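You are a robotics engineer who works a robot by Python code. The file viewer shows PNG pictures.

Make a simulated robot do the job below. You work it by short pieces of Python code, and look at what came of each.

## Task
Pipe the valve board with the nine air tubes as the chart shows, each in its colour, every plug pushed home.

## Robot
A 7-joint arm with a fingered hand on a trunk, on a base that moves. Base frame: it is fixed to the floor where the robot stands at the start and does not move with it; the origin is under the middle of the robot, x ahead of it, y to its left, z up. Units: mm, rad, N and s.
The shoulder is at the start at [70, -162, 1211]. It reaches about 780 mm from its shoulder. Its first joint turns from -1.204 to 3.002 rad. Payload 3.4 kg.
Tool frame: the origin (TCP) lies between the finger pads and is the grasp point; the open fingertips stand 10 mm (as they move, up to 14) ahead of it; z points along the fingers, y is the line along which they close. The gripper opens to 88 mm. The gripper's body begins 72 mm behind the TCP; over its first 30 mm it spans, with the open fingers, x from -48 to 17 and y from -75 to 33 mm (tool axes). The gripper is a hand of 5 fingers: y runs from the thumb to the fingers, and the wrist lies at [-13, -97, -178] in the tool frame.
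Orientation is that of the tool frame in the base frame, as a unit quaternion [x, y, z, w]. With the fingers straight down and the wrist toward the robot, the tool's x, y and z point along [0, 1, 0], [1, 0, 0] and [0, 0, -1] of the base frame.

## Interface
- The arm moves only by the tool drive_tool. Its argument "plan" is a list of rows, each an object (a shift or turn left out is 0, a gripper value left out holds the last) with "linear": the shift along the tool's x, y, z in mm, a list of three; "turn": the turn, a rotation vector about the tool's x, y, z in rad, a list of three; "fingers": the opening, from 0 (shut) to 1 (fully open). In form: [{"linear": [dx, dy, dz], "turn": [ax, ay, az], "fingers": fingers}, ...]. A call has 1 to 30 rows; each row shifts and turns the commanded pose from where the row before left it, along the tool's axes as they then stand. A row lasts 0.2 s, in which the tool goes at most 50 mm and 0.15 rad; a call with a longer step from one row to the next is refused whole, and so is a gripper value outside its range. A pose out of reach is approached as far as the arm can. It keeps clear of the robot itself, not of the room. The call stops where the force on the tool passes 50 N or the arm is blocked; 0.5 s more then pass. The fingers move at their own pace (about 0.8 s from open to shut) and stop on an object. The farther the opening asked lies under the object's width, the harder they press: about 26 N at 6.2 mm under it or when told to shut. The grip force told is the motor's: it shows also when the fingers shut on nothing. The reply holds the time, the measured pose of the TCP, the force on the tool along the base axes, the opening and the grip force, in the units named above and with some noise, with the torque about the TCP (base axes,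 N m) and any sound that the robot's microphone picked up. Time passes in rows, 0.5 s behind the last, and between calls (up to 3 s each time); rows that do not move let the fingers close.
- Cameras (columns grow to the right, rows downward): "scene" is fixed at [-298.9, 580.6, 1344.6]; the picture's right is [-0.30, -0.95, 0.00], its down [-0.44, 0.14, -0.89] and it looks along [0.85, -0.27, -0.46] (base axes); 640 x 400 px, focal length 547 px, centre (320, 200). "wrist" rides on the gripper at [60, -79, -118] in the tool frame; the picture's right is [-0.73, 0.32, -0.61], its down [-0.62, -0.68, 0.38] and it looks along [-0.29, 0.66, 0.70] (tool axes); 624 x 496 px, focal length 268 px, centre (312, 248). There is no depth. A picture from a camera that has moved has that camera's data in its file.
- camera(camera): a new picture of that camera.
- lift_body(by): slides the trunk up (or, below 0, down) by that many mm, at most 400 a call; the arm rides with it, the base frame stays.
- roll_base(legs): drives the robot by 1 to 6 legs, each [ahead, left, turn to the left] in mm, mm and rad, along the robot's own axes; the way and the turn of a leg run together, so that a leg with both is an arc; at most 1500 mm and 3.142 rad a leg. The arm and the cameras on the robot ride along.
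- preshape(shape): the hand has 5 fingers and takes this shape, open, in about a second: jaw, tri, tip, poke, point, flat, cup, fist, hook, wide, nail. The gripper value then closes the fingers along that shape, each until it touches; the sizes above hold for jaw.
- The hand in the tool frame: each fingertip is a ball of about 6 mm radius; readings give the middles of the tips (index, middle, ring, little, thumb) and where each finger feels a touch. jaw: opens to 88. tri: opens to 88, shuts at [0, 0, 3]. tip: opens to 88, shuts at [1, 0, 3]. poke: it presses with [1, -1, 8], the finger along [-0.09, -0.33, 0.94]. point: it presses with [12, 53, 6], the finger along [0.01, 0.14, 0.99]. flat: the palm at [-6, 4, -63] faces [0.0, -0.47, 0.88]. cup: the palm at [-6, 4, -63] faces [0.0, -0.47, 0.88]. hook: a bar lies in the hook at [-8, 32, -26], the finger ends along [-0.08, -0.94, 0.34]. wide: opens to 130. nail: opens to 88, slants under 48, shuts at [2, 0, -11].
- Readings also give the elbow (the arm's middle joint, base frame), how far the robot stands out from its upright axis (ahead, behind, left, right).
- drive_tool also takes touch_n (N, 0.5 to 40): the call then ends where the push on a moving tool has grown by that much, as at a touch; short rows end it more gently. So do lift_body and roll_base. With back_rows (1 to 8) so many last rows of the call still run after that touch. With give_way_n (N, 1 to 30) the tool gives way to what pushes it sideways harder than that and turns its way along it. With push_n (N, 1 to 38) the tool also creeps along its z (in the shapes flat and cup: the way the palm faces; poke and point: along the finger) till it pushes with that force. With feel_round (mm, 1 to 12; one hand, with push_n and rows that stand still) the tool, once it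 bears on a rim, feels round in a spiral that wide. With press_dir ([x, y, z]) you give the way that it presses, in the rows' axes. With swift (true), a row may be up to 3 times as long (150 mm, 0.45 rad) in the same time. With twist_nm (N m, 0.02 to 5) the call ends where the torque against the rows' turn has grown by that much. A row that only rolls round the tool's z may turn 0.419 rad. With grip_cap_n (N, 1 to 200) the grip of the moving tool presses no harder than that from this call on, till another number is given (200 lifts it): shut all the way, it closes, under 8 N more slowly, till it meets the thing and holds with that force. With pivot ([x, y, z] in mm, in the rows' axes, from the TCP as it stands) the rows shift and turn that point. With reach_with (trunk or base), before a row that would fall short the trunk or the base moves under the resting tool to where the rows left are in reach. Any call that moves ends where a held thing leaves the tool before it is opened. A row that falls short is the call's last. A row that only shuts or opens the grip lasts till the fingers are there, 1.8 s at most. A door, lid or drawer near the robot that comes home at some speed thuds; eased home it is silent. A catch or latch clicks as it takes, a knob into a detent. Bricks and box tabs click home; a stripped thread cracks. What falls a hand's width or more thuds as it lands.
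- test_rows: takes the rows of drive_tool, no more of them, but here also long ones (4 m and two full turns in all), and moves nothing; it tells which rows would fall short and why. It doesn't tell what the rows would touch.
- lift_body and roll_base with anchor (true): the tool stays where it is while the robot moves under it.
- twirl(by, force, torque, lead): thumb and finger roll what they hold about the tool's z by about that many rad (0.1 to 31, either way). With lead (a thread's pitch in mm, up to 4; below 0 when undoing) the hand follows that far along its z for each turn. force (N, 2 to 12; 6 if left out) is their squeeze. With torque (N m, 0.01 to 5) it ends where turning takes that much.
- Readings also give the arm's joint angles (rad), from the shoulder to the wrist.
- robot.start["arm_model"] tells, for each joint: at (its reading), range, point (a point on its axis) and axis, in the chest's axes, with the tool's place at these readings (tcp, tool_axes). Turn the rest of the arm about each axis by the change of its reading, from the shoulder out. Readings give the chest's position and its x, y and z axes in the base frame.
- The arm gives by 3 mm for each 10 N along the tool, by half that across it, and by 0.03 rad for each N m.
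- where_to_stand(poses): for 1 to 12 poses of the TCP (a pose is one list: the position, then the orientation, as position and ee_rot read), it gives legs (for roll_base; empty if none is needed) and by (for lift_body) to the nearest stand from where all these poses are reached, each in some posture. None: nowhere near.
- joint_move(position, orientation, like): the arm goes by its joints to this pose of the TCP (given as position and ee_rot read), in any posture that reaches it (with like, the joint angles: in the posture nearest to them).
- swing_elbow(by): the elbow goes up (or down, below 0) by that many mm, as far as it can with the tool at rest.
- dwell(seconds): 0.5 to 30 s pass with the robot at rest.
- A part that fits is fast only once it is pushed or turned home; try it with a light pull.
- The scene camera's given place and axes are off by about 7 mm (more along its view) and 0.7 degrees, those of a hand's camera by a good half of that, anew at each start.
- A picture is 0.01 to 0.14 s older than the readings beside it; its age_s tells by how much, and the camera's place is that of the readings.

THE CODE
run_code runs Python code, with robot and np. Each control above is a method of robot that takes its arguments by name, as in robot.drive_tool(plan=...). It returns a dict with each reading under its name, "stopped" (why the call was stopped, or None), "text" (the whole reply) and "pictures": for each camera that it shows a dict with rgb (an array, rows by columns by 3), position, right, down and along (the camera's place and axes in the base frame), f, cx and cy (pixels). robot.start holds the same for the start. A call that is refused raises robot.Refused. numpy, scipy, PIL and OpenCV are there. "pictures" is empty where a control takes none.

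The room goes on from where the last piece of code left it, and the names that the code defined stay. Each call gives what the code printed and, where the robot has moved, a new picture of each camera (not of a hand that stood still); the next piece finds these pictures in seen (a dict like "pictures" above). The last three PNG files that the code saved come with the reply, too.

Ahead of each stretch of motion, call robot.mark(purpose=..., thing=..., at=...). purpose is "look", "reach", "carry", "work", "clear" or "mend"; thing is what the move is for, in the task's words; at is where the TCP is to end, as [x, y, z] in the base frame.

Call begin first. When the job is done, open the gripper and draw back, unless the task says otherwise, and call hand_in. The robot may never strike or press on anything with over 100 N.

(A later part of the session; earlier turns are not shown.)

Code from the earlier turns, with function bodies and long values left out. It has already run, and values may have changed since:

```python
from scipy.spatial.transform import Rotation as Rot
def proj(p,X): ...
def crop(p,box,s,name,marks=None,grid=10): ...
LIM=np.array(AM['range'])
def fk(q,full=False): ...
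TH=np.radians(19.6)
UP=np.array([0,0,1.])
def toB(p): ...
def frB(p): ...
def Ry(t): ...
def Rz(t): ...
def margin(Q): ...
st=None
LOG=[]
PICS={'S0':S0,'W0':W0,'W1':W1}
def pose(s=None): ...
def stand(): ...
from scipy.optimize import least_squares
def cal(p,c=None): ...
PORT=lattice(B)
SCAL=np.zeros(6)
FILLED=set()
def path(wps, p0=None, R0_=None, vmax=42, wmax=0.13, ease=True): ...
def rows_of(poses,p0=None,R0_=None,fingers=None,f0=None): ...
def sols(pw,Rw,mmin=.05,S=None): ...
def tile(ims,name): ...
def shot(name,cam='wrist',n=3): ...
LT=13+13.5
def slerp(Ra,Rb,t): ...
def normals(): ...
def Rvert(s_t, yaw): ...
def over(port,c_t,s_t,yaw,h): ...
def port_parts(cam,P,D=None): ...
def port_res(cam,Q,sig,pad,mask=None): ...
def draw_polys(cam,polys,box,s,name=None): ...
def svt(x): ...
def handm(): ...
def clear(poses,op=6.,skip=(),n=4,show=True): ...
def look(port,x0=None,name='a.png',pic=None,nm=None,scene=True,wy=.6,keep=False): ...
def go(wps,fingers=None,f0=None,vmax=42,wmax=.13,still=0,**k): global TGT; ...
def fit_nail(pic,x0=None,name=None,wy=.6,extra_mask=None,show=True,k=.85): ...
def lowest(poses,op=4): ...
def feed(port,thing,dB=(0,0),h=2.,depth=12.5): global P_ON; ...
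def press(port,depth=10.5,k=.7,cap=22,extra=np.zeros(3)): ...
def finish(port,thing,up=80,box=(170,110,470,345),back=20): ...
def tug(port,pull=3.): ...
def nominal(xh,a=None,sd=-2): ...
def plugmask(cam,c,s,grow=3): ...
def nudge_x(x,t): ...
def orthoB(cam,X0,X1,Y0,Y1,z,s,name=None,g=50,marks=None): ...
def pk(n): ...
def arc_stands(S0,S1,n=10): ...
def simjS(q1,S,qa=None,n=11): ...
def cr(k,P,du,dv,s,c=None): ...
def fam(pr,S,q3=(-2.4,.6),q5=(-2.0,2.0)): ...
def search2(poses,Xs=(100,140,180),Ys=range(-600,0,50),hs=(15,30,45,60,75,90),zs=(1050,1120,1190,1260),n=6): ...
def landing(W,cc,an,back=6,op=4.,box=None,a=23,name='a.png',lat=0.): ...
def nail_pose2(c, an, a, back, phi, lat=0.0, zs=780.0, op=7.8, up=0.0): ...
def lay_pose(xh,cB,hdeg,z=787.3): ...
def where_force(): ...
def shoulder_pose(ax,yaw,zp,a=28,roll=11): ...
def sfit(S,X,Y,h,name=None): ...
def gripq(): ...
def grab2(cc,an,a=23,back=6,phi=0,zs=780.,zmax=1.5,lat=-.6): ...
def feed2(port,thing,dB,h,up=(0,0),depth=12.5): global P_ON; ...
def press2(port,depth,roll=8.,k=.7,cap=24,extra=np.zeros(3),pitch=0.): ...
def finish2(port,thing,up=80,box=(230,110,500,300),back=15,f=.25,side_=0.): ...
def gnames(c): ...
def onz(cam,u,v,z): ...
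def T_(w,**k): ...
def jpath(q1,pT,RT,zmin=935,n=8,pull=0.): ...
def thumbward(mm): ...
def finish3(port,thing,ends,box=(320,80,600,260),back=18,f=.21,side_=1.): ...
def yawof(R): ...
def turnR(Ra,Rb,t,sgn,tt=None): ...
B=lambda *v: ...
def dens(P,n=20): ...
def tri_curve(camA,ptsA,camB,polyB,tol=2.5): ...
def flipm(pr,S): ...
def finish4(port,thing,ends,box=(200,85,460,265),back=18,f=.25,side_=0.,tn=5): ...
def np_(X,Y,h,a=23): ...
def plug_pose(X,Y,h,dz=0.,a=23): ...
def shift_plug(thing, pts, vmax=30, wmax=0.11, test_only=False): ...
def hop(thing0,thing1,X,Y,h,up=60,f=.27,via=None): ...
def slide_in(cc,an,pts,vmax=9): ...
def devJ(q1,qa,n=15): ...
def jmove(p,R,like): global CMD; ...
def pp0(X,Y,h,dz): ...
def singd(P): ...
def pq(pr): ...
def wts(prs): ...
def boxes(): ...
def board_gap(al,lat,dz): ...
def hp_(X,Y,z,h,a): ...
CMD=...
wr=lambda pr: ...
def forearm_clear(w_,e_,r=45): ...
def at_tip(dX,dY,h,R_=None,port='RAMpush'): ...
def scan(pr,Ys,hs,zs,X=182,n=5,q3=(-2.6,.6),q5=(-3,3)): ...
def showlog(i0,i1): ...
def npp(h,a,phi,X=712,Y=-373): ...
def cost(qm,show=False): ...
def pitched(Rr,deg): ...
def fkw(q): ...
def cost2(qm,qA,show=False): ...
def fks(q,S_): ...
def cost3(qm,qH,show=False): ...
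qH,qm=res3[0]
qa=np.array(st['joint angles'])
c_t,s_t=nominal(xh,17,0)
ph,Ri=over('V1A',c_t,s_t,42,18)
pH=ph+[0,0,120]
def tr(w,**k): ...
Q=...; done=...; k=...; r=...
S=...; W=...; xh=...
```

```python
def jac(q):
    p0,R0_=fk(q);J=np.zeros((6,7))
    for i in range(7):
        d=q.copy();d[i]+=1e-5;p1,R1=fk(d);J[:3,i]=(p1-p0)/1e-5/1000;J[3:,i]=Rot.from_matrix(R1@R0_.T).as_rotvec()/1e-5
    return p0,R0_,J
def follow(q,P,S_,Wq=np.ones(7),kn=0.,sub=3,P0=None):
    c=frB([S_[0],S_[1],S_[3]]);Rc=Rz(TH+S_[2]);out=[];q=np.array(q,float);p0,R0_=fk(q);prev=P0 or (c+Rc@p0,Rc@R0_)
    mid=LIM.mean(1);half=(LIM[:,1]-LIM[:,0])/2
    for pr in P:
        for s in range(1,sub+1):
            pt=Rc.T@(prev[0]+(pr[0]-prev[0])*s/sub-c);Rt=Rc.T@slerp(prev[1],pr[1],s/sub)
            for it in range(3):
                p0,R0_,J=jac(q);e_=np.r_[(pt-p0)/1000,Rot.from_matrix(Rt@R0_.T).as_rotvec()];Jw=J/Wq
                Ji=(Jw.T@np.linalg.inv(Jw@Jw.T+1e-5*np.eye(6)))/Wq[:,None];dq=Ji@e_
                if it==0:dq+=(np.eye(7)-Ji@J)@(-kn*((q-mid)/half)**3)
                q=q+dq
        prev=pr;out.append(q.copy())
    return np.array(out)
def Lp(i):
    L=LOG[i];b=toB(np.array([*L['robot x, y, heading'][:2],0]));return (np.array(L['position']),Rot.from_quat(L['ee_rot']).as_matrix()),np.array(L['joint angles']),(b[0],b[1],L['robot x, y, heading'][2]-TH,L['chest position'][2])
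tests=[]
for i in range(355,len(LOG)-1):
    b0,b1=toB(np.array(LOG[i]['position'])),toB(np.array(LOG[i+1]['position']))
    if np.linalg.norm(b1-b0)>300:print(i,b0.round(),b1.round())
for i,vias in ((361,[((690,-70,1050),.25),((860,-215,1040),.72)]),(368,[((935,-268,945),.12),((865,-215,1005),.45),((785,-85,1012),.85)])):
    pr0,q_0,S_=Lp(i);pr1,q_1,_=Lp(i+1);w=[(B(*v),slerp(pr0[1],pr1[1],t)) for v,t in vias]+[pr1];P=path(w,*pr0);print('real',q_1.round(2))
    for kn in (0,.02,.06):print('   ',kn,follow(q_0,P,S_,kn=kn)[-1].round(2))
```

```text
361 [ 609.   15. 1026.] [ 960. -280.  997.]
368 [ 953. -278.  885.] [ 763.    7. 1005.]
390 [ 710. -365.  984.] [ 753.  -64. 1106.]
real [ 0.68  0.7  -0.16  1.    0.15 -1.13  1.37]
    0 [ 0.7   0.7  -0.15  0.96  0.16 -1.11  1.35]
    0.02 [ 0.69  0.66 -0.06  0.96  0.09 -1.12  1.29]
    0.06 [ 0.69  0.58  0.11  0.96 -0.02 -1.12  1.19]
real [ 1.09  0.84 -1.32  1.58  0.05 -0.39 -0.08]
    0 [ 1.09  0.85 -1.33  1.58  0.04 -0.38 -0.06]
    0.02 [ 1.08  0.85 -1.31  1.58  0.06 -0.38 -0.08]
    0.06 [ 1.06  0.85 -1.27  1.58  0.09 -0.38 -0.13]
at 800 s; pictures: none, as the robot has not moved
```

```python
p,R=CMD;qa=np.array(st['joint angles']);S2=stand();S0=S2
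def evalp(w,yaw,show=True):
    ph_,R_=over('V1A',c_t,s_t,yaw,18);P=path(w,p,R);P2=[(w[-1][0]+(ph_-[0,0,33]-w[-1][0])*t,slerp(w[-1][1],R_,min(1,2*t))) for t in np.linspace(.2,1,5)]
    Qs=follow(qa,P+P2,S2,P0=(p,R));M=margin(Qs).min(1);dq=np.abs(np.diff(Qs,axis=0)).max()
    if show:print('  hover',Qs[len(P)-1].round(2),'home',Qs[-1].round(2),'marg',M.min().round(2),M[-1].round(2),'maxstep',dq.round(2),'min|q6|',np.abs(Qs[:,5]).min().round(2),'low',lowest(P).min())
    return Qs,M,dq,P
for yaw in (42,52):
    ph_,R_=over('V1A',c_t,s_t,yaw,18);pH_=ph_+[0,0,115]
    print(yaw,'straight');evalp([(pH_,R_)],yaw)
    for f1,f2 in ((.5,.2),(.2,.5),(.35,.35)):
        for via in ((620,150,1060),(680,170,1060),(640,230,1040),(680,250,1060)):
            print(yaw,f1,f2,via,end='');evalp([(B(*via),turnR(R,R_,f1+.15,-1,f2+.15)),(pH_,R_)],yaw)
```

```text
42 straight
  hover [-1.6   2.13  0.57  1.96 -0.09 -1.64  1.16] home [-2.09  2.44  0.67  1.37 -0.05 -1.51  1.45] marg -0.94 -0.94 maxstep 0.49 min|q6| 0.05 low 955.0
42 0.5 0.2 (620, 150, 1060)  hover [-1.48  2.27  0.33  1.96  0.03 -1.65  1.35] home [-2.02  2.52  0.49  1.37  0.07 -1.51  1.56] marg -0.87 -0.87 maxstep 0.24 min|q6| 0.01 low 955.0
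42 0.5 0.2 (680, 170, 1060)  hover [-1.46  2.32  0.27  1.96  0.06 -1.65  1.41] home [-2.    2.54  0.44  1.37  0.1  -1.51  1.59] marg -0.85 -0.85 maxstep 0.25 min|q6| 0.04 low 955.0
42 0.5 0.2 (640, 230, 1040)  hover [-1.44  2.38  0.21  1.96  0.1  -1.64  1.47] home [-1.99  2.57  0.39  1.37  0.14 -1.5   1.63] marg -0.84 -0.84 maxstep 0.23 min|q6| 0.02 low 955.0
42 0.5 0.2 (680, 250, 1060)  hover [-1.42  2.43  0.16  1.96  0.14 -1.63  1.54] home [-1.98  2.6   0.33  1.37  0.18 -1.5   1.67] marg -0.82 -0.82 maxstep 0.25 min|q6| 0.01 low 955.0
42 0.2 0.5 (620, 150, 1060)  hover [ 3.04  2.32 -3.42  1.96 -0.59 -1.24  0.12] home [ 3.12  2.55 -3.56  1.37 -0.98 -0.98  0.53] marg -1.0 -1.0 maxstep 0.61 min|q6| 0.1 low 955.0
42 0.2 0.5 (680, 170, 1060)  hover [ 1.18  1.17 -2.06  1.96 -0.24 -1.6   0.9 ] home [ 0.86  0.83 -2.08  1.37 -0.27 -1.48  1.23] marg -0.19 -0.07 maxstep 0.79 min|q6| 0.06 low 955.0
42 0.2 0.5 (640, 230, 1040)  hover [ 0.04  1.02 -0.58  1.96 -0.51 -1.38  0.34] home [ 0.09  0.73 -0.72  1.37 -0.85 -1.13  0.66] marg 0.04 0.29 maxstep 0.19 min|q6| 0.09 low 955.0
42 0.2 0.5 (680, 250, 1060)  hover [-1.63  2.1   0.62  1.96 -0.11 -1.64  1.13] home [-2.1   2.42  0.7   1.37 -0.07 -1.51  1.42] marg -0.95 -0.95 maxstep 0.22 min|q6| 0.05 low 955.0
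42 0.35 0.35 (620, 150, 1060)  hover [ 0.02  1.   -0.55  1.96 -0.52 -1.37  0.32] home [ 0.08  0.72 -0.69  1.37 -0.86 -1.12  0.65] marg 0.05 0.3 maxstep 0.21 min|q6| 0.01 low 955.0
42 0.35 0.35 (680, 170, 1060)  hover [-1.56  2.16  0.5   1.96 -0.06 -1.65  1.2 ] home [-2.07  2.46  0.62  1.37 -0.02 -1.51  1.48] marg -0.92 -0.92 maxstep 0.26 min|q6| 0.06 low 955.0
42 0.35 0.35 (640, 230, 1040)  hover [-1.55  2.17  0.48  1.96 -0.05 -1.65  1.22] home [-2.06  2.46  0.6   1.37 -0.01 -1.51  1.49] marg -0.91 -0.91 maxstep 0.2 min|q6| 0.0 low 955.0
42 0.35 0.35 (680, 250, 1060)  hover [-1.53  2.19  0.44  1.96 -0.03 -1.65  1.25] home [-2.05  2.48  0.58  1.37  0.01 -1.51  1.5 ] marg -0.9 -0.9 maxstep 0.22 min|q6| 0.03 low 955.0
52 straight
  hover [-0.1   1.1  -0.49  1.99 -0.55 -1.17  0.39] home [-0.01  0.76 -0.63  1.41 -0.98 -0.94  0.71] marg 0.24 0.48 maxstep 0.17 min|q6| 0.08 low 955.0
52 0.5 0.2 (620, 150, 1060)  hover [-1.5   2.11  0.38  1.99 -0.26 -1.55  1.21] home [-2.06  2.42  0.55  1.41 -0.21 -1.49  1.52] marg -0.91 -0.91 maxstep 0.26 min|q6| 0.03 low 955.0
52 0.5 0.2 (680, 170, 1060)  hover [-1.48  2.14  0.33  1.99 -0.24 -1.56  1.25] home [-2.05  2.43  0.51  1.41 -0.19 -1.49  1.54] marg -0.9 -0.9 maxstep 0.25 min|q6| 0.08 low 955.0
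52 0.5 0.2 (640, 230, 1040)  hover [-1.45  2.19  0.27  1.99 -0.21 -1.57  1.31] home [-2.03  2.46  0.47  1.41 -0.16 -1.5   1.57] marg -0.88 -0.88 maxstep 0.22 min|q6| 0.0 low 955.0
52 0.5 0.2 (680, 250, 1060)  hover [-1.44  2.22  0.23  1.99 -0.2  -1.58  1.35] home [-2.02  2.47  0.44  1.41 -0.14 -1.5   1.59] marg -0.87 -0.87 maxstep 0.25 min|q6| 0.04 low 955.0
52 0.2 0.5 (620, 150, 1060)  hover [ 2.9   2.65 -2.99  1.99 -0.5  -0.79 -0.36] home [ 3.05  3.06 -2.73  1.4  -1.31 -0.16  0.07] marg -0.5 -0.5 maxstep 0.72 min|q6| 0.04 low 955.0
52 0.2 0.5 (680, 170, 1060)  hover [ 2.91  2.72 -2.94  1.99 -0.46 -0.76 -0.46] home [ 3.09  3.14 -2.62  1.4  -1.13 -0.07 -0.21] marg -0.57 -0.57 maxstep 1.1 min|q6| 0.0 low 955.0
52 0.2 0.5 (640, 230, 1040)  hover [ 0.39  1.27 -1.15  1.99 -0.49 -1.32  0.65] home [ 0.32  0.92 -1.24  1.41 -0.76 -1.18  0.94] marg 0.09 0.24 maxstep 0.4 min|q6| 0.03 low 955.0
52 0.2 0.5 (680, 250, 1060)  hover [-1.61  2.01  0.57  1.99 -0.32 -1.51  1.09] home [-2.11  2.36  0.67  1.41 -0.28 -1.47  1.45] marg -0.96 -0.96 maxstep 0.23 min|q6| 0.01 low 955.0
52 0.35 0.35 (620, 150, 1060)  hover [ 0.11  1.21 -0.8   1.99 -0.52 -1.26  0.54] home [ 0.12  0.86 -0.91  1.41 -0.88 -1.06  0.82] marg 0.16 0.35 maxstep 0.2 min|q6| 0.04 low 955.0
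52 0.35 0.35 (680, 170, 1060)  hover [-1.55  2.05  0.48  1.99 -0.3  -1.53  1.15] home [-2.09  2.39  0.61  1.41 -0.24 -1.48  1.48] marg -0.93 -0.93 maxstep 0.38 min|q6| 0.08 low 955.0
52 0.35 0.35 (640, 230, 1040)  hover [-1.55  2.06  0.47  1.99 -0.29 -1.53  1.16] home [-2.08  2.39  0.6   1.41 -0.24 -1.48  1.48] marg -0.93 -0.93 maxstep 0.2 min|q6| 0.02 low 955.0
52 0.35 0.35 (680, 250, 1060)  hover [-1.54  2.07  0.45  1.99 -0.29 -1.53  1.16] home [-2.08  2.4   0.59  1.41 -0.23 -1.48  1.49] marg -0.93 -0.93 maxstep 0.21 min|q6| 0.02 low 955.0
at 800 s; pictures: none, as the robot has not moved
```

```python
ph_,R_=over('V1A',c_t,s_t,50,18);pH_=ph_+[0,0,120]
Q,e,m=sols(pH_,R_,mmin=.2);k=np.where((Q[:,5]<0)&(Q[:,4]<1.0)&(Q[:,4]>-2.2)&(Q[:,2]<.5))[0];qE=Q[k[np.abs(Q[k,1]-.7).argmin()]]
done=False
for t in (.8,.7,.6):
    q_=qa+(qE-qa)*t;pr=fks(q_,S2);w=[(pH_,R_)]
    Qs=follow(q_,path(w,*pr)+[(pH_+(ph_-[0,0,33]-pH_)*u,R_) for u in np.linspace(.2,1,5)],S2)
    print(t,q_.round(2),toB(pr[0]).round(),round(yawof(pr[1])),'then home',Qs[-1].round(2),margin(Qs).min().round(2))
    try:
        r=jmove(*pr,q_);done=True;break
    except robot.Refused as ex:print('refused',ex)
if done:
    print(r['stopped']);normals()
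    W=shot('W%d'%len(LOG));S=shot('S%d'%len(LOG),'scene',6);xh=fit_nail(W,xh,name='b.png');crop(S,(200,60,400,310),4,'a.png')
```

```text
0.8 [-0.26  1.04 -0.18  1.95 -0.53 -0.67  0.03] [ 655.  229. 1026.] 73 then home [-0.12  0.55 -0.25  1.4  -1.11 -0.74  0.51] 0.37
refused it found no way there; nothing moved
0.7 [-0.27  1.21 -0.23  1.92 -0.51 -0.49  0.07] [ 658.  237. 1025.] 84 then home [-0.11  0.58 -0.31  1.4  -1.09 -0.78  0.54] 0.34
refused it found no way there; nothing moved
0.6 [-0.28  1.37 -0.29  1.89 -0.5  -0.32  0.11] [ 655.  236. 1020.] 95 then home [-0.09  0.62 -0.37  1.4  -1.06 -0.82  0.57] 0.31
t 802.9 stop None p [ 537.1  441.1 1021. ] F [-0.1, 0.3, 0.2] open 8.9 grip 5.1 q [-0.3   1.38 -0.28  1.92 -0.49 -0.35  0.11] marg 0.6
  elbow [ 357.  -33. 1239.] tcp [ 653.9  235.4 1021. ] None
None
   index centre [ 3.2  9.4 -9.6] z 1017.3 touch-centre (tool) [-0.6 -3.7 -2. ] elev 33.0
   thumb centre [  3.2 -13.6 -11.9] z 1025.6 touch-centre (tool) [0.2 5.5 0.6] elev -23.0
held c [  8.8   0.4 -10.2] a 4.0 side 2.9 roll 18.0 ahead 5.8 off [-1.9 -0.1] cost [np.float64(14.8), np.float64(14.8), np.float64(14.8)] tips [[35.2, 1.7, -8.3], [35.2, 1.7, -8.3], [35.3, 1.7, -8.4]]
   ray correction -0.4
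at 803 s; pictures: scene, wrist, b.png, a.png
```

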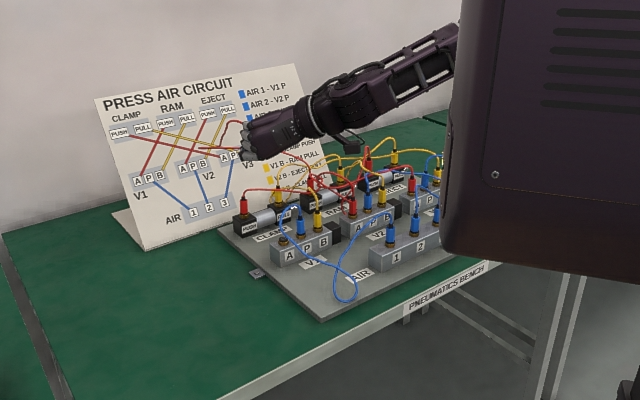

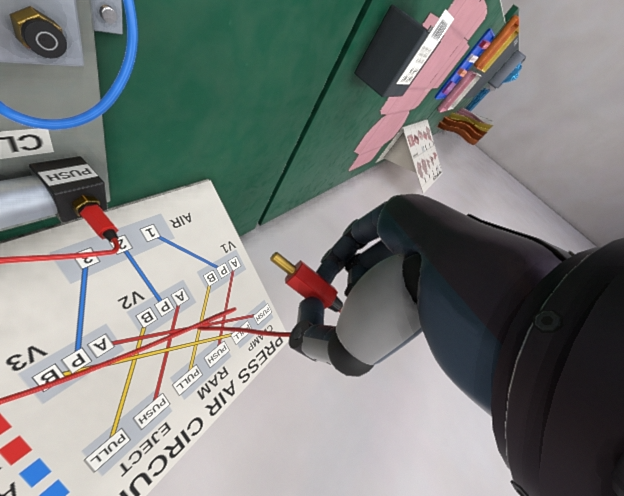

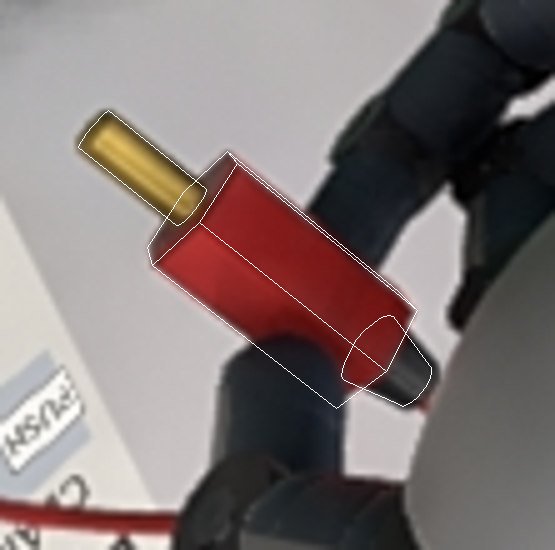

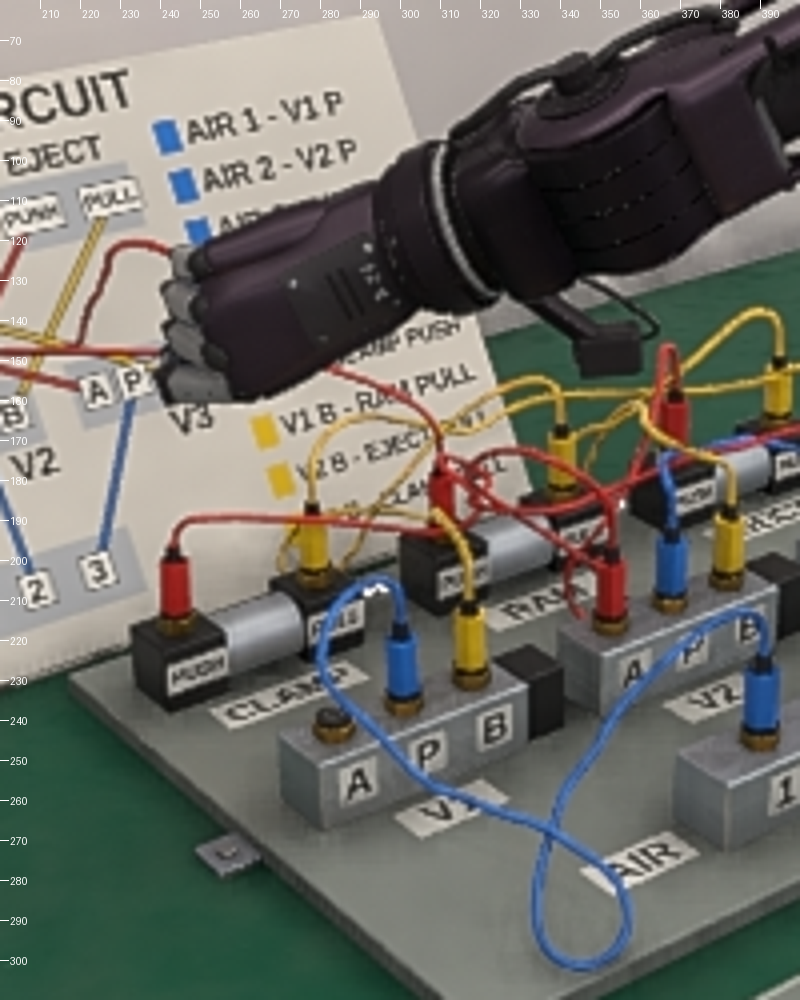

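```python
cam=cal(W);SC=cal(S,SCAL);print(proj(cam,PORT['V1A']),proj(SC,PORT['V1A']))
_=tri_curve(cam,[(2,104),(30,120),(60,124),(90,115),(115,90),(128,55),(132,10)],SC,[(300,215),(299,207),(294,204.5),(286,208),(282,216),(280.5,226),(283,235),(291,244),(301,253),(310,258),(337,267)],tol=6)
print()
_=tri_curve(cam,[(5,399),(80,372),(150,343),(200,323),(232,309),(250,331),(288,335)],SC,[(241,122),(230,120.5),(226,126),(222,138),(219,148),(240,148)],tol=6)
p,R=pose();print('plug axis',toB(R@svt(xh)).round(2),'tool z',toB(R[:,2]).round(2))
crop(W,(180,220,400,400),5,'a.png')
# history of tipped plugs
for i in list(range(197,203))+list(range(304,311))+list(range(350,358)):
    L=LOG[i];Rr=Rot.from_quat(L['ee_rot']).as_matrix();print(i,toB(np.array(L['position'])).round(1),round(yawof(Rr)),round(90-np.degrees(np.arccos(-Rr[2,2])),1),L['force'],L['grip_force'],L['opening'])
```

```text
[48.72 41.98] [283.22 238.87]
(2, 104) [([620.0, 167.0, 885.0], np.float64(0.1), [299.0, 209.0]), ([660.0, 180.0, 827.0], np.float64(0.1), [282.0, 231.0])]
(30, 120) [([622.0, 171.0, 893.0], np.float64(0.1), [296.0, 206.0]), ([656.0, 184.0, 847.0], np.float64(0.1), [281.0, 224.0])]
(60, 124) [([621.0, 179.0, 898.0], np.float64(0.0), [293.0, 205.0]), ([643.0, 189.0, 868.0], np.float64(0.1), [282.0, 216.0])]
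(90, 115) [([616.0, 189.0, 900.0], np.float64(0.0), [290.0, 206.0]), ([627.0, 195.0, 885.0], np.float64(0.1), [284.0, 213.0])]
(115, 90) [([598.0, 193.0, 913.0], np.float64(0.0), [294.0, 204.0]), ([615.0, 207.0, 885.0], np.float64(0.1), [282.0, 218.0])]
(128, 55) [([583.0, 195.0, 916.0], np.float64(0.0), [298.0, 206.0]), ([603.0, 218.0, 877.0], np.float64(0.1), [280.0, 226.0])]
(132, 10) [([571.0, 199.0, 912.0], np.float64(0.1), [300.0, 212.0]), ([587.0, 224.0, 870.0], np.float64(0.3), [283.0, 235.0])]

(5, 399) []
(80, 372) [([866.0, 146.0, 917.0], np.float64(4.0), [240.0, 148.0])]
(150, 343) [([787.0, 188.0, 952.0], np.float64(2.7), [240.0, 148.0])]
(200, 323) [([791.0, 229.0, 963.0], np.float64(1.3), [219.0, 148.0])]
(232, 309) [([757.0, 245.0, 977.0], np.float64(1.4), [219.0, 148.0])]
(250, 331) [([748.0, 240.0, 1003.0], np.float64(0.3), [223.0, 136.0])]
(288, 335) [([720.0, 247.0, 1027.0], np.float64(0.0), [225.0, 128.0])]
plug axis [-0.17 -0.3  -0.94] tool z [ 0.97  0.   -0.25]
197 [ 777.9 -440.7  807.1] -153 69.1 [0.4, 0.6, -0.2] 5.3 10.0
198 [ 779.1 -441.3  979.8] -153 69.1 [-0.3, 0.6, 0.0] 5.4 10.0
199 [630.6  50.2 887.4] 122 19.9 [0.7, 0.6, -0.2] 5.6 7.4
200 [630.5  51.1 874.3] 122 17.5 [0.7, 0.4, 0.0] 5.0 8.0
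201 [628.3  49.7 859.6] 122 17.4 [0.5, 0.7, 7.5] 12.0 8.1
202 [628.2  49.9 852.1] 122 20.0 [2.5, -0.7, 16.1] 23.9 7.2
304 [ 866.3 -320.2  891.3] -16 67.0 [0.2, -0.3, -0.4] 5.2 10.7
305 [ 867.4 -322.5  892.3] -16 66.9 [0.7, -0.7, 0.2] 5.5 9.5
306 [626.8  12.4 969.5] 125 17.1 [-0.2, 0.0, 0.1] 5.0 8.8
307 [633.9  12.6 883.8] 125 16.8 [0.8, 0.1, -0.4] 5.0 9.3
308 [630.   11.4 871.1] 125 15.8 [-0.1, 0.8, 0.6] 5.3 9.3
309 [628.6  11.6 857.4] 125 15.7 [-0.6, 1.0, 4.9] 12.3 8.2
310 [629.9  11.8 849.2] 125 19.6 [0.0, 1.9, 13.0] 25.6 5.6
350 [ 736.  -516.5  851.4] 135 79.7 [0.3, -0.1, 0.0] 5.2 9.0
351 [ 699.1 -170.6 1121.6] 120 74.7 [1.0, -0.8, -0.4] 4.9 9.1
352 [634.  -24.5 953.6] 120 16.1 [0.2, -0.2, -0.5] 6.1 7.5
353 [634.7 -20.7 885.8] 122 15.1 [-0.1, -0.3, -0.6] 5.4 7.7
354 [634.6 -20.7 885.4] 122 14.8 [-0.8, -0.4, -0.7] 5.4 8.3
355 [631.8 -25.  870.5] 122 15.0 [0.1, 0.0, -1.3] 6.2 8.2
356 [629.7 -25.1 860.1] 122 14.5 [0.6, 0.7, 3.6] 11.9 8.3
357 [631.7 -27.1 849.5] 122 19.0 [-0.4, 0.4, 13.6] 26.0 7.5
at 803 s; pictures: a.png
```

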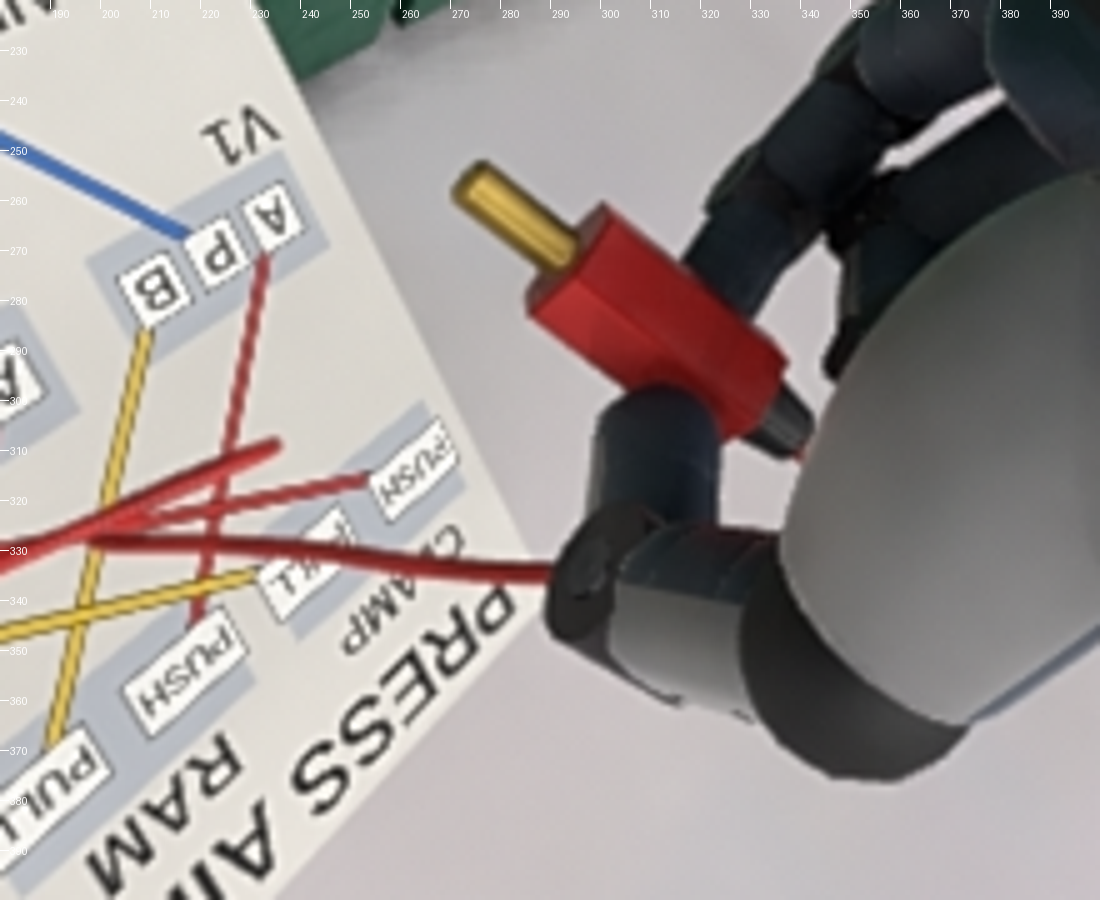

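```python
p,R=CMD;qa=np.array(st['joint angles']);S2=stand()
tipt=xh[:3]+svt(xh)*LT
for yaw in (40,46,52):
    Ri=Rvert(svt([0,0,0,np.radians(15),np.radians(1)]),yaw)
    w=[at_tip(14,8,78,Ri,'V1A')];P=path(w,p,R);P2=path([at_tip(13,7,10,Ri,'V1A'),at_tip(-5,0,-15,Ri,'V1A')],*w[-1])
    Qs=follow(qa,P+P2,S2,P0=(p,R));M=margin(Qs).min(1);print(yaw,'hover',Qs[len(P)-1].round(2),'home',Qs[-1].round(2),M.min().round(2),M[-1].round(2));clear(P+P2,op=0,skip=('V1A',),n=4);clear([at_tip(13,7,3,Ri,'V1A')],op=0,skip=('V1A',),n=3)
```

```text
40 hover [-0.04  0.66 -0.28  1.7  -0.76 -1.11  0.16] home [-0.04  0.54 -0.36  1.36 -1.03 -0.98  0.48] 0.31 0.43
  clearance [(8.9, 'V1P', 'ttip', 12), (11.8, 'board', 'cam', 12), (14.6, 'V1Pboot', 'ttip', 12), (19.8, 'V1', 'iDIP', 12)]
  clearance [(11.3, 'V1P', 'tIP', 0), (12.7, 'V1Pboot', 'tIP', 0), (29.8, 'board', 'cam', 0)]
46 hover [-0.1   0.7  -0.26  1.73 -0.75 -1.    0.18] home [-0.09  0.57 -0.33  1.39 -1.08 -0.87  0.51] 0.42 0.54
  clearance [(6.2, 'V1P', 'tIP', 11), (11.4, 'V1Pboot', 'tIP', 11), (11.8, 'board', 'cam', 12), (19.8, 'V1', 'iDIP', 12)]
  clearance [(9.3, 'V1P', 'tIP', 0), (9.8, 'V1Pboot', 'tIP', 0), (29.8, 'board', 'cam', 0)]
52 hover [-0.15  0.74 -0.23  1.74 -0.76 -0.88  0.2 ] home [-0.13  0.58 -0.29  1.4  -1.15 -0.74  0.55] 0.54 0.67
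  clearance [(3.2, 'V1P', 'tIP', 10), (8.1, 'V1Pboot', 'tIP', 10), (11.8, 'board', 'cam', 11), (19.8, 'V1', 'iDIP', 11)]
  clearance [(7.2, 'V1Pboot', 'tIP', 0), (7.8, 'V1P', 'tIP', 0), (29.8, 'board', 'cam', 0)]
at 803 s; pictures: none, as the robot has not moved
```

```python
Ri=Rvert(svt([0,0,0,np.radians(15),np.radians(1)]),42);w=[at_tip(15,9,78,Ri,'V1A')]
if T_(w):
    go(w,fingers=0,vmax=25,wmax=.11);normals()
    H=look('V1A',xh);S=shot('S%d'%len(LOG),'scene',6);crop(S,(200,100,400,310),4,'b.png')
```

```text
9 every row is in reach
t 805.8 stop None p [543.9 405.4 946.8] F [-0.2, 0.0, 0.2] open 9.8 grip 5.2 q [-0.06  0.65 -0.27  1.71 -0.78 -1.08  0.15] marg 0.33
  err [ 0.9  1.9 -0.6] [-0. -3. -4.] elbow [ 294.   73. 1054.] 
   index centre [  3.3   9.2 -10.5] z 946.2 touch-centre (tool) [-0.9 -3.9 -1.1] elev 17.0
   thumb centre [  2.  -12.6 -12.3] z 948.2 touch-centre (tool) [0.6 4.  1.2] elev -13.0
held c [ 7.8 -0.1 -9.9] a 3.3 side -4.6 roll 10.0 ahead 5.1 off [-1.7 -1.2] cost [np.float64(18.8), np.float64(18.8), np.float64(18.9)] tips [[34.1, -2.2, -8.4], [34.1, -2.2, -8.4], [34.1, -2.2, -8.4]]
   ray correction -1.0
port shift [-4.6  4.4  5. ] ['V1A', 'V1P', 'V1B'] cost 47.2
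tip-port (bench) [17.9  3.3 73.4] axis [-0.2   0.08 -0.98] tilt 12.8
at 806 s; pictures: scene, wrist, a.png, b.png
```

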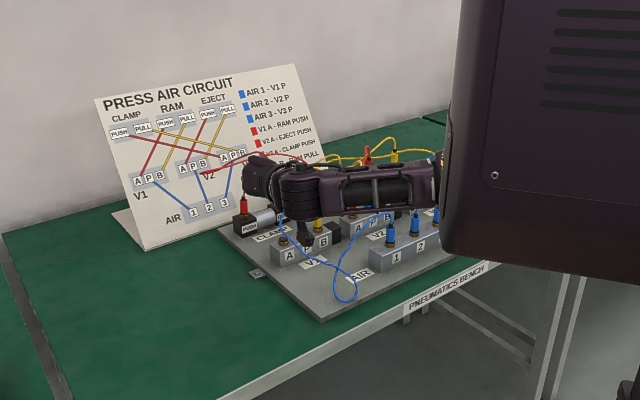

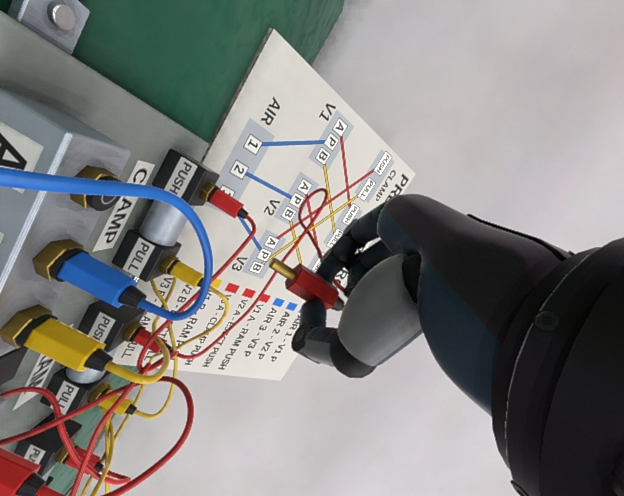

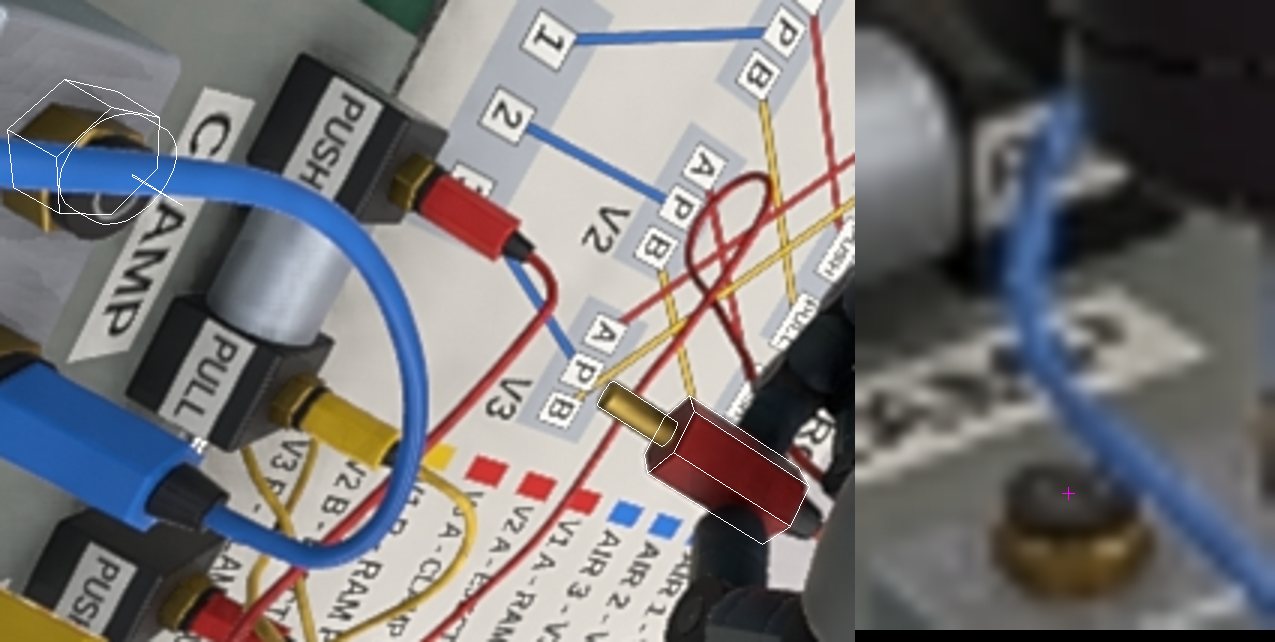

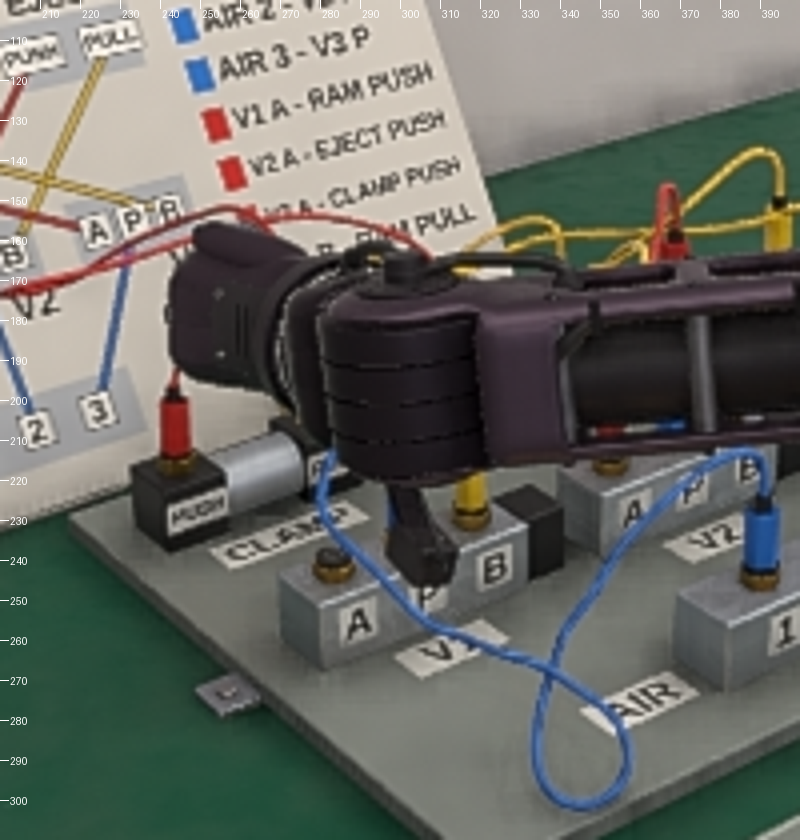

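```python
xh=H['x']; W=H['W']; cam=cal(W); SC=cal(S,SCAL)
polys=[]
for n_ in ('V1A','V1P','V1B','CLpush','CLpull'):
    Qp=port_parts(cam,PORT[n_]);polys+=Qp['faces']+[Qp['disc']]
draw_polys(cam,polys,(0,150,240,370),4).save('a.png')
_=tri_curve(cam,[(2,179),(50,183),(100,187),(150,193),(180,208),(200,235),(207,270),(198,300),(180,315)],SC,[(300,215),(299,207),(294,204.5),(286,208),(282,216),(280.5,226),(283,235),(291,244),(301,253),(310,258),(337,267)],tol=4)
```

```text
(2, 179) [([574.0, 207.0, 842.0], np.float64(0.1), [296.0, 248.0])]
(50, 183) [([584.0, 209.0, 846.0], np.float64(0.3), [292.0, 245.0])]
(100, 187) [([592.0, 213.0, 854.0], np.float64(0.2), [287.0, 240.0])]
(150, 193) [([596.0, 219.0, 867.0], np.float64(0.0), [282.0, 233.0])]
(180, 208) [([602.0, 218.0, 876.0], np.float64(0.3), [281.0, 227.0])]
(200, 235) [([611.0, 210.0, 884.0], np.float64(0.4), [282.0, 219.0])]
(207, 270) [([626.0, 193.0, 891.0], np.float64(0.1), [285.0, 210.0])]
(198, 300) [([627.0, 176.0, 894.0], np.float64(0.2), [292.0, 205.0])]
(180, 315) [([581.0, 193.0, 900.0], np.float64(0.8), [300.0, 215.0]), ([620.0, 169.0, 892.0], np.float64(0.1), [298.0, 207.0])]
at 806 s; pictures: a.png
```

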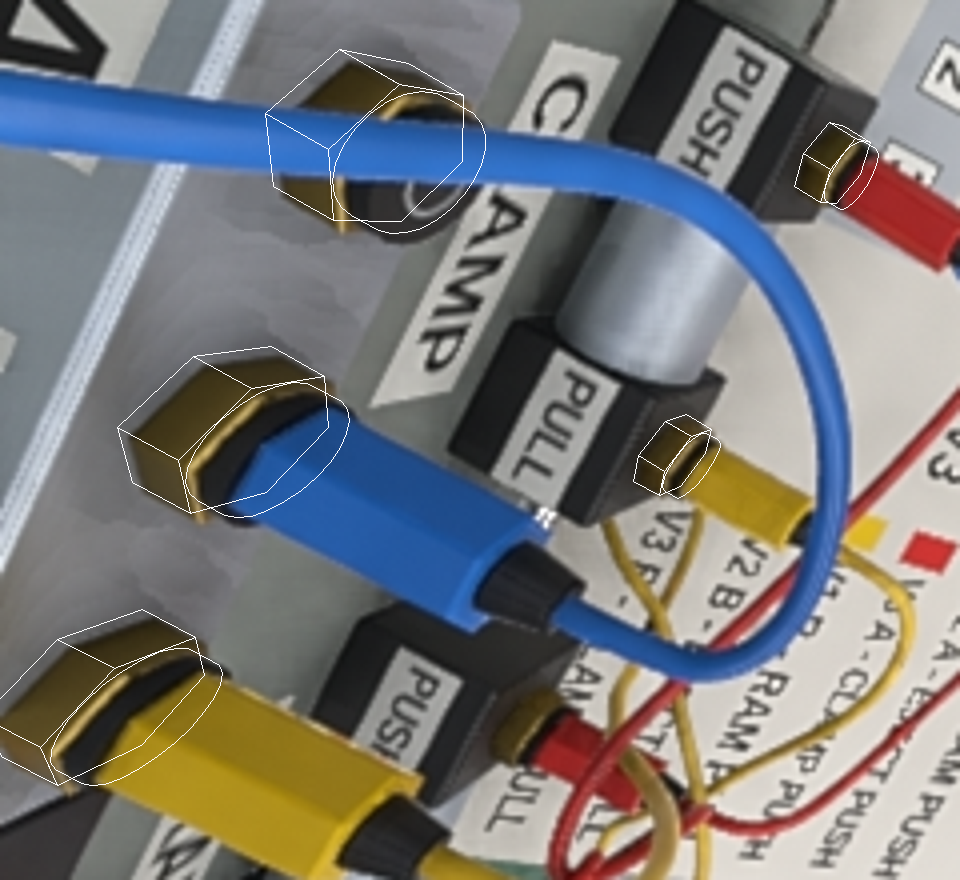

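```python
tipt=xh[:3]+svt(xh)*LT
Ri=Rvert(svt([0,0,0,np.radians(14),np.radians(-1)]),42);w=[at_tip(14,9,40,Ri,'V1A'),at_tip(12,8,14,Ri,'V1A')];clear(path(w,*CMD),op=0,skip=('V1A',))
go(w,fingers=0,touch_n=5.);normals()
H=look('V1A',xh);S=shot('S%d'%len(LOG),'scene',6);crop(S,(220,150,400,320),5,'b.png')
```

```text
clearance [(14.8, 'V1Pboot', 'tIP', 2), (19.2, 'V1P', 'tIP', 2), (34.9, 'board', 'cam', 2), (46.9, 'table', 'cam', 2)]
t 809.1 stop None p [541.3 405.7 883.2] F [0.3, 0.6, 0.8] open 8.3 grip 5.4 q [-0.03  0.55 -0.32  1.43 -1.03 -0.96  0.41] marg 0.45
  err [-0.5  1.2  0.5] [-6. -2.  2.] elbow [ 284.   97. 1040.] 
   index centre [ 3.2  9.2 -9.9] z 882.6 touch-centre (tool) [-1.1 -4.8 -1.2] elev 15.0
   thumb centre [  2.6 -13.5 -11. ] z 883.1 touch-centre (tool) [-0.1  4.2  0.2] elev 1.0
held c [ 7.8 -0.2 -9.7] a 3.3 side -2.5 roll 9.0 ahead 4.9 off [-1.9 -0.4] cost [np.float64(21.3), np.float64(21.4), np.float64(25.9)] tips [[34.3, -1.3, -8.2], [34.3, -1.3, -8.2], [34.5, -1.7, -8.7]]
   ray correction -0.5
port shift [ 1.  -0.5 -0.4] ['V1A', 'V1P', 'V1B'] cost 32.3
tip-port (bench) [12.1  9.9 14.8] axis [-0.14  0.11 -0.98] tilt 10.6
at 809 s; pictures: scene, wrist, a.png, b.png
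```

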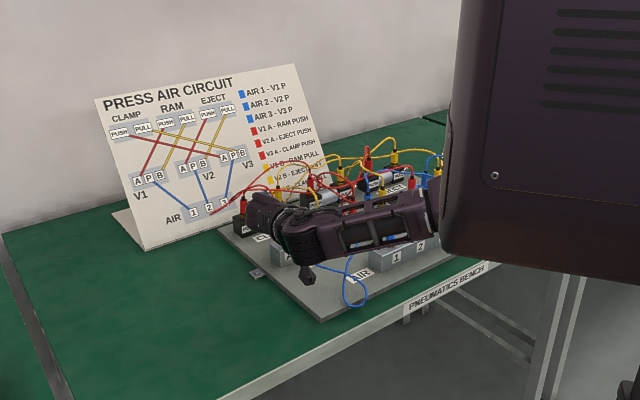

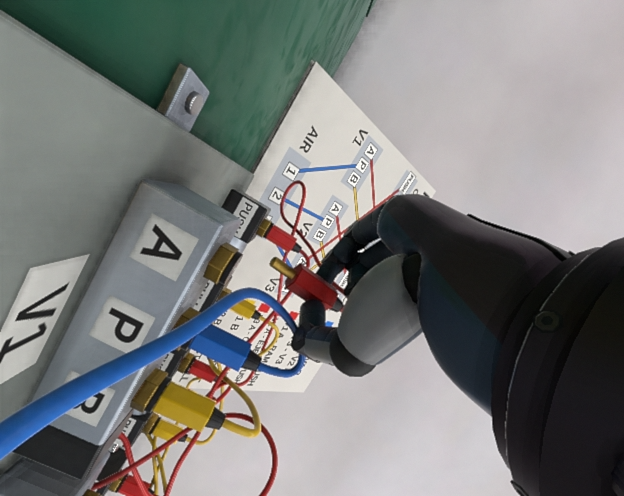

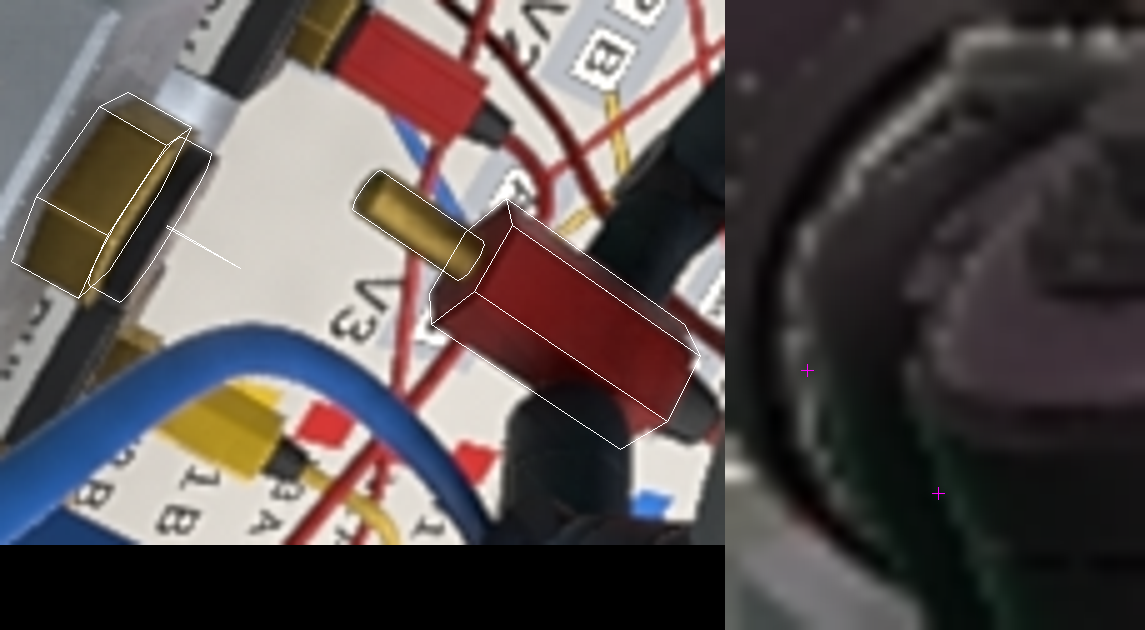

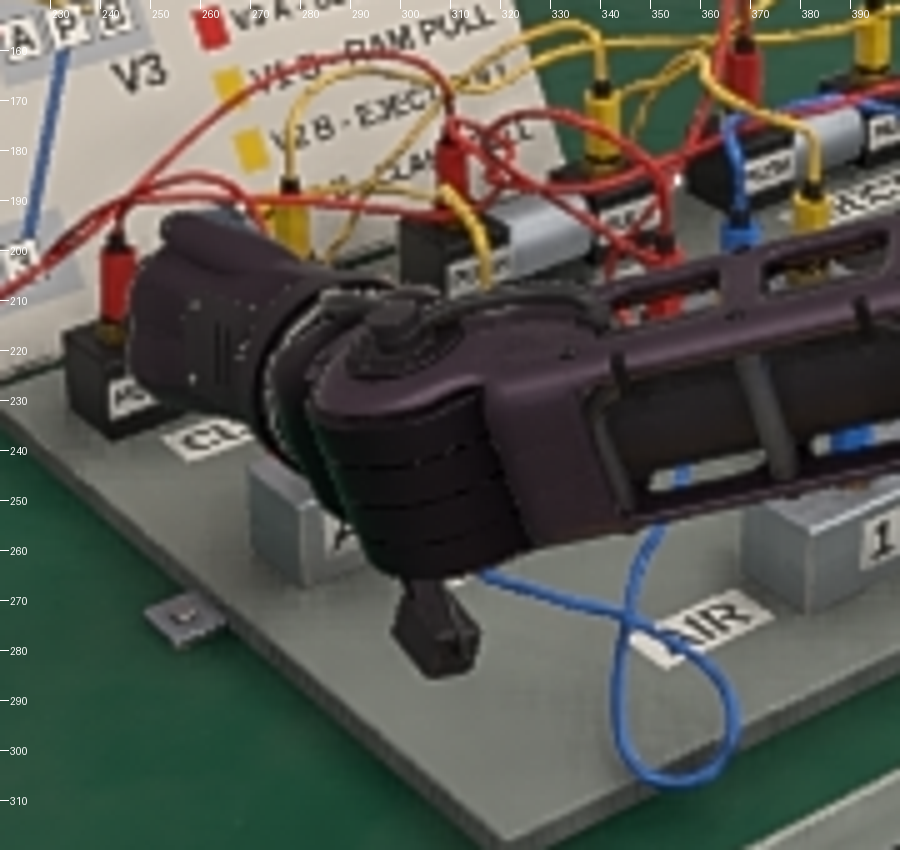

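```python
import cv2
xh=H['x'];keys=[k for k in PICS if k.startswith('W')][-3:];print(keys)
def bluemask(pic):
    a=pic['rgb'].astype(int);m=(a[...,2]-a[...,0]>55)&(a[...,2]-a[...,1]>25);return cv2.dilate(m.astype(np.uint8),np.ones((5,5)))>0
def port_fit(pic,ks,d0,prior=(1.3,1.3,1.),wp=4):
    cam=cal(pic);mask=handm()|bluemask(pic)
    for k in ks:
        if k in FILLED: mask=mask|plugmask(cam,PORT[k]+d0+[0,0,13],-UP,1)
    d=d0.copy()
    for sig,pad in((2.2,7),(1.3,4.5),(.7,2.5)):
        fs=[(port_res(cam,port_parts(cam,PORT[k]+d),sig,pad,mask),k) for k in ks];fs=[t for t in fs if t[0] is not None]
        o=least_squares(lambda d:np.concatenate([f(port_parts(cam,PORT[k]+d)) for f,k in fs]+[np.repeat(d*wp/np.array(prior),16)]),d,loss='soft_l1',f_scale=6,max_nfev=12,ftol=1e-4);d=o.x
    ray_=PORT['V1A']-cam['position'];print(ks,toB(d).round(1),'cost',round(o.cost/len(o.fun),1),'ray',toB(ray_/np.linalg.norm(ray_)).round(2));return d
ims=[]
for k_,ks,box in zip(keys,(['V1A'],['V1A','V1P','V1B'],['V1A','V1P','V1B']),((0,0,90,80),(0,150,130,360),(120,235,260,425))):
    pic=PICS[k_];d=port_fit(pic,ks,frB(np.array([1.,-.5,0])),prior=(2,2,.7));cam=cal(pic);polys=[]
    for n_ in ks:
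        Qp=port_parts(cam,PORT[n_]+d);polys+=Qp['faces']+[Qp['disc']]
    ims.append(draw_polys(cam,polys,box,4))
tile(ims,'a.png')
```

```text
['W394', 'W395', 'W396']
['V1A'] [-2.5 -2.3  4.5] cost 9.7 ray [ 0.43  0.31 -0.85]
['V1A', 'V1P', 'V1B'] [ 0.3 -0.6  1.1] cost 13.4 ray [ 0.81 -0.27 -0.52]
['V1A', 'V1P', 'V1B'] [ 0.7 -0.4  0.5] cost 11.5 ray [ 0.94 -0.32 -0.09]
at 809 s; pictures: a.png
```

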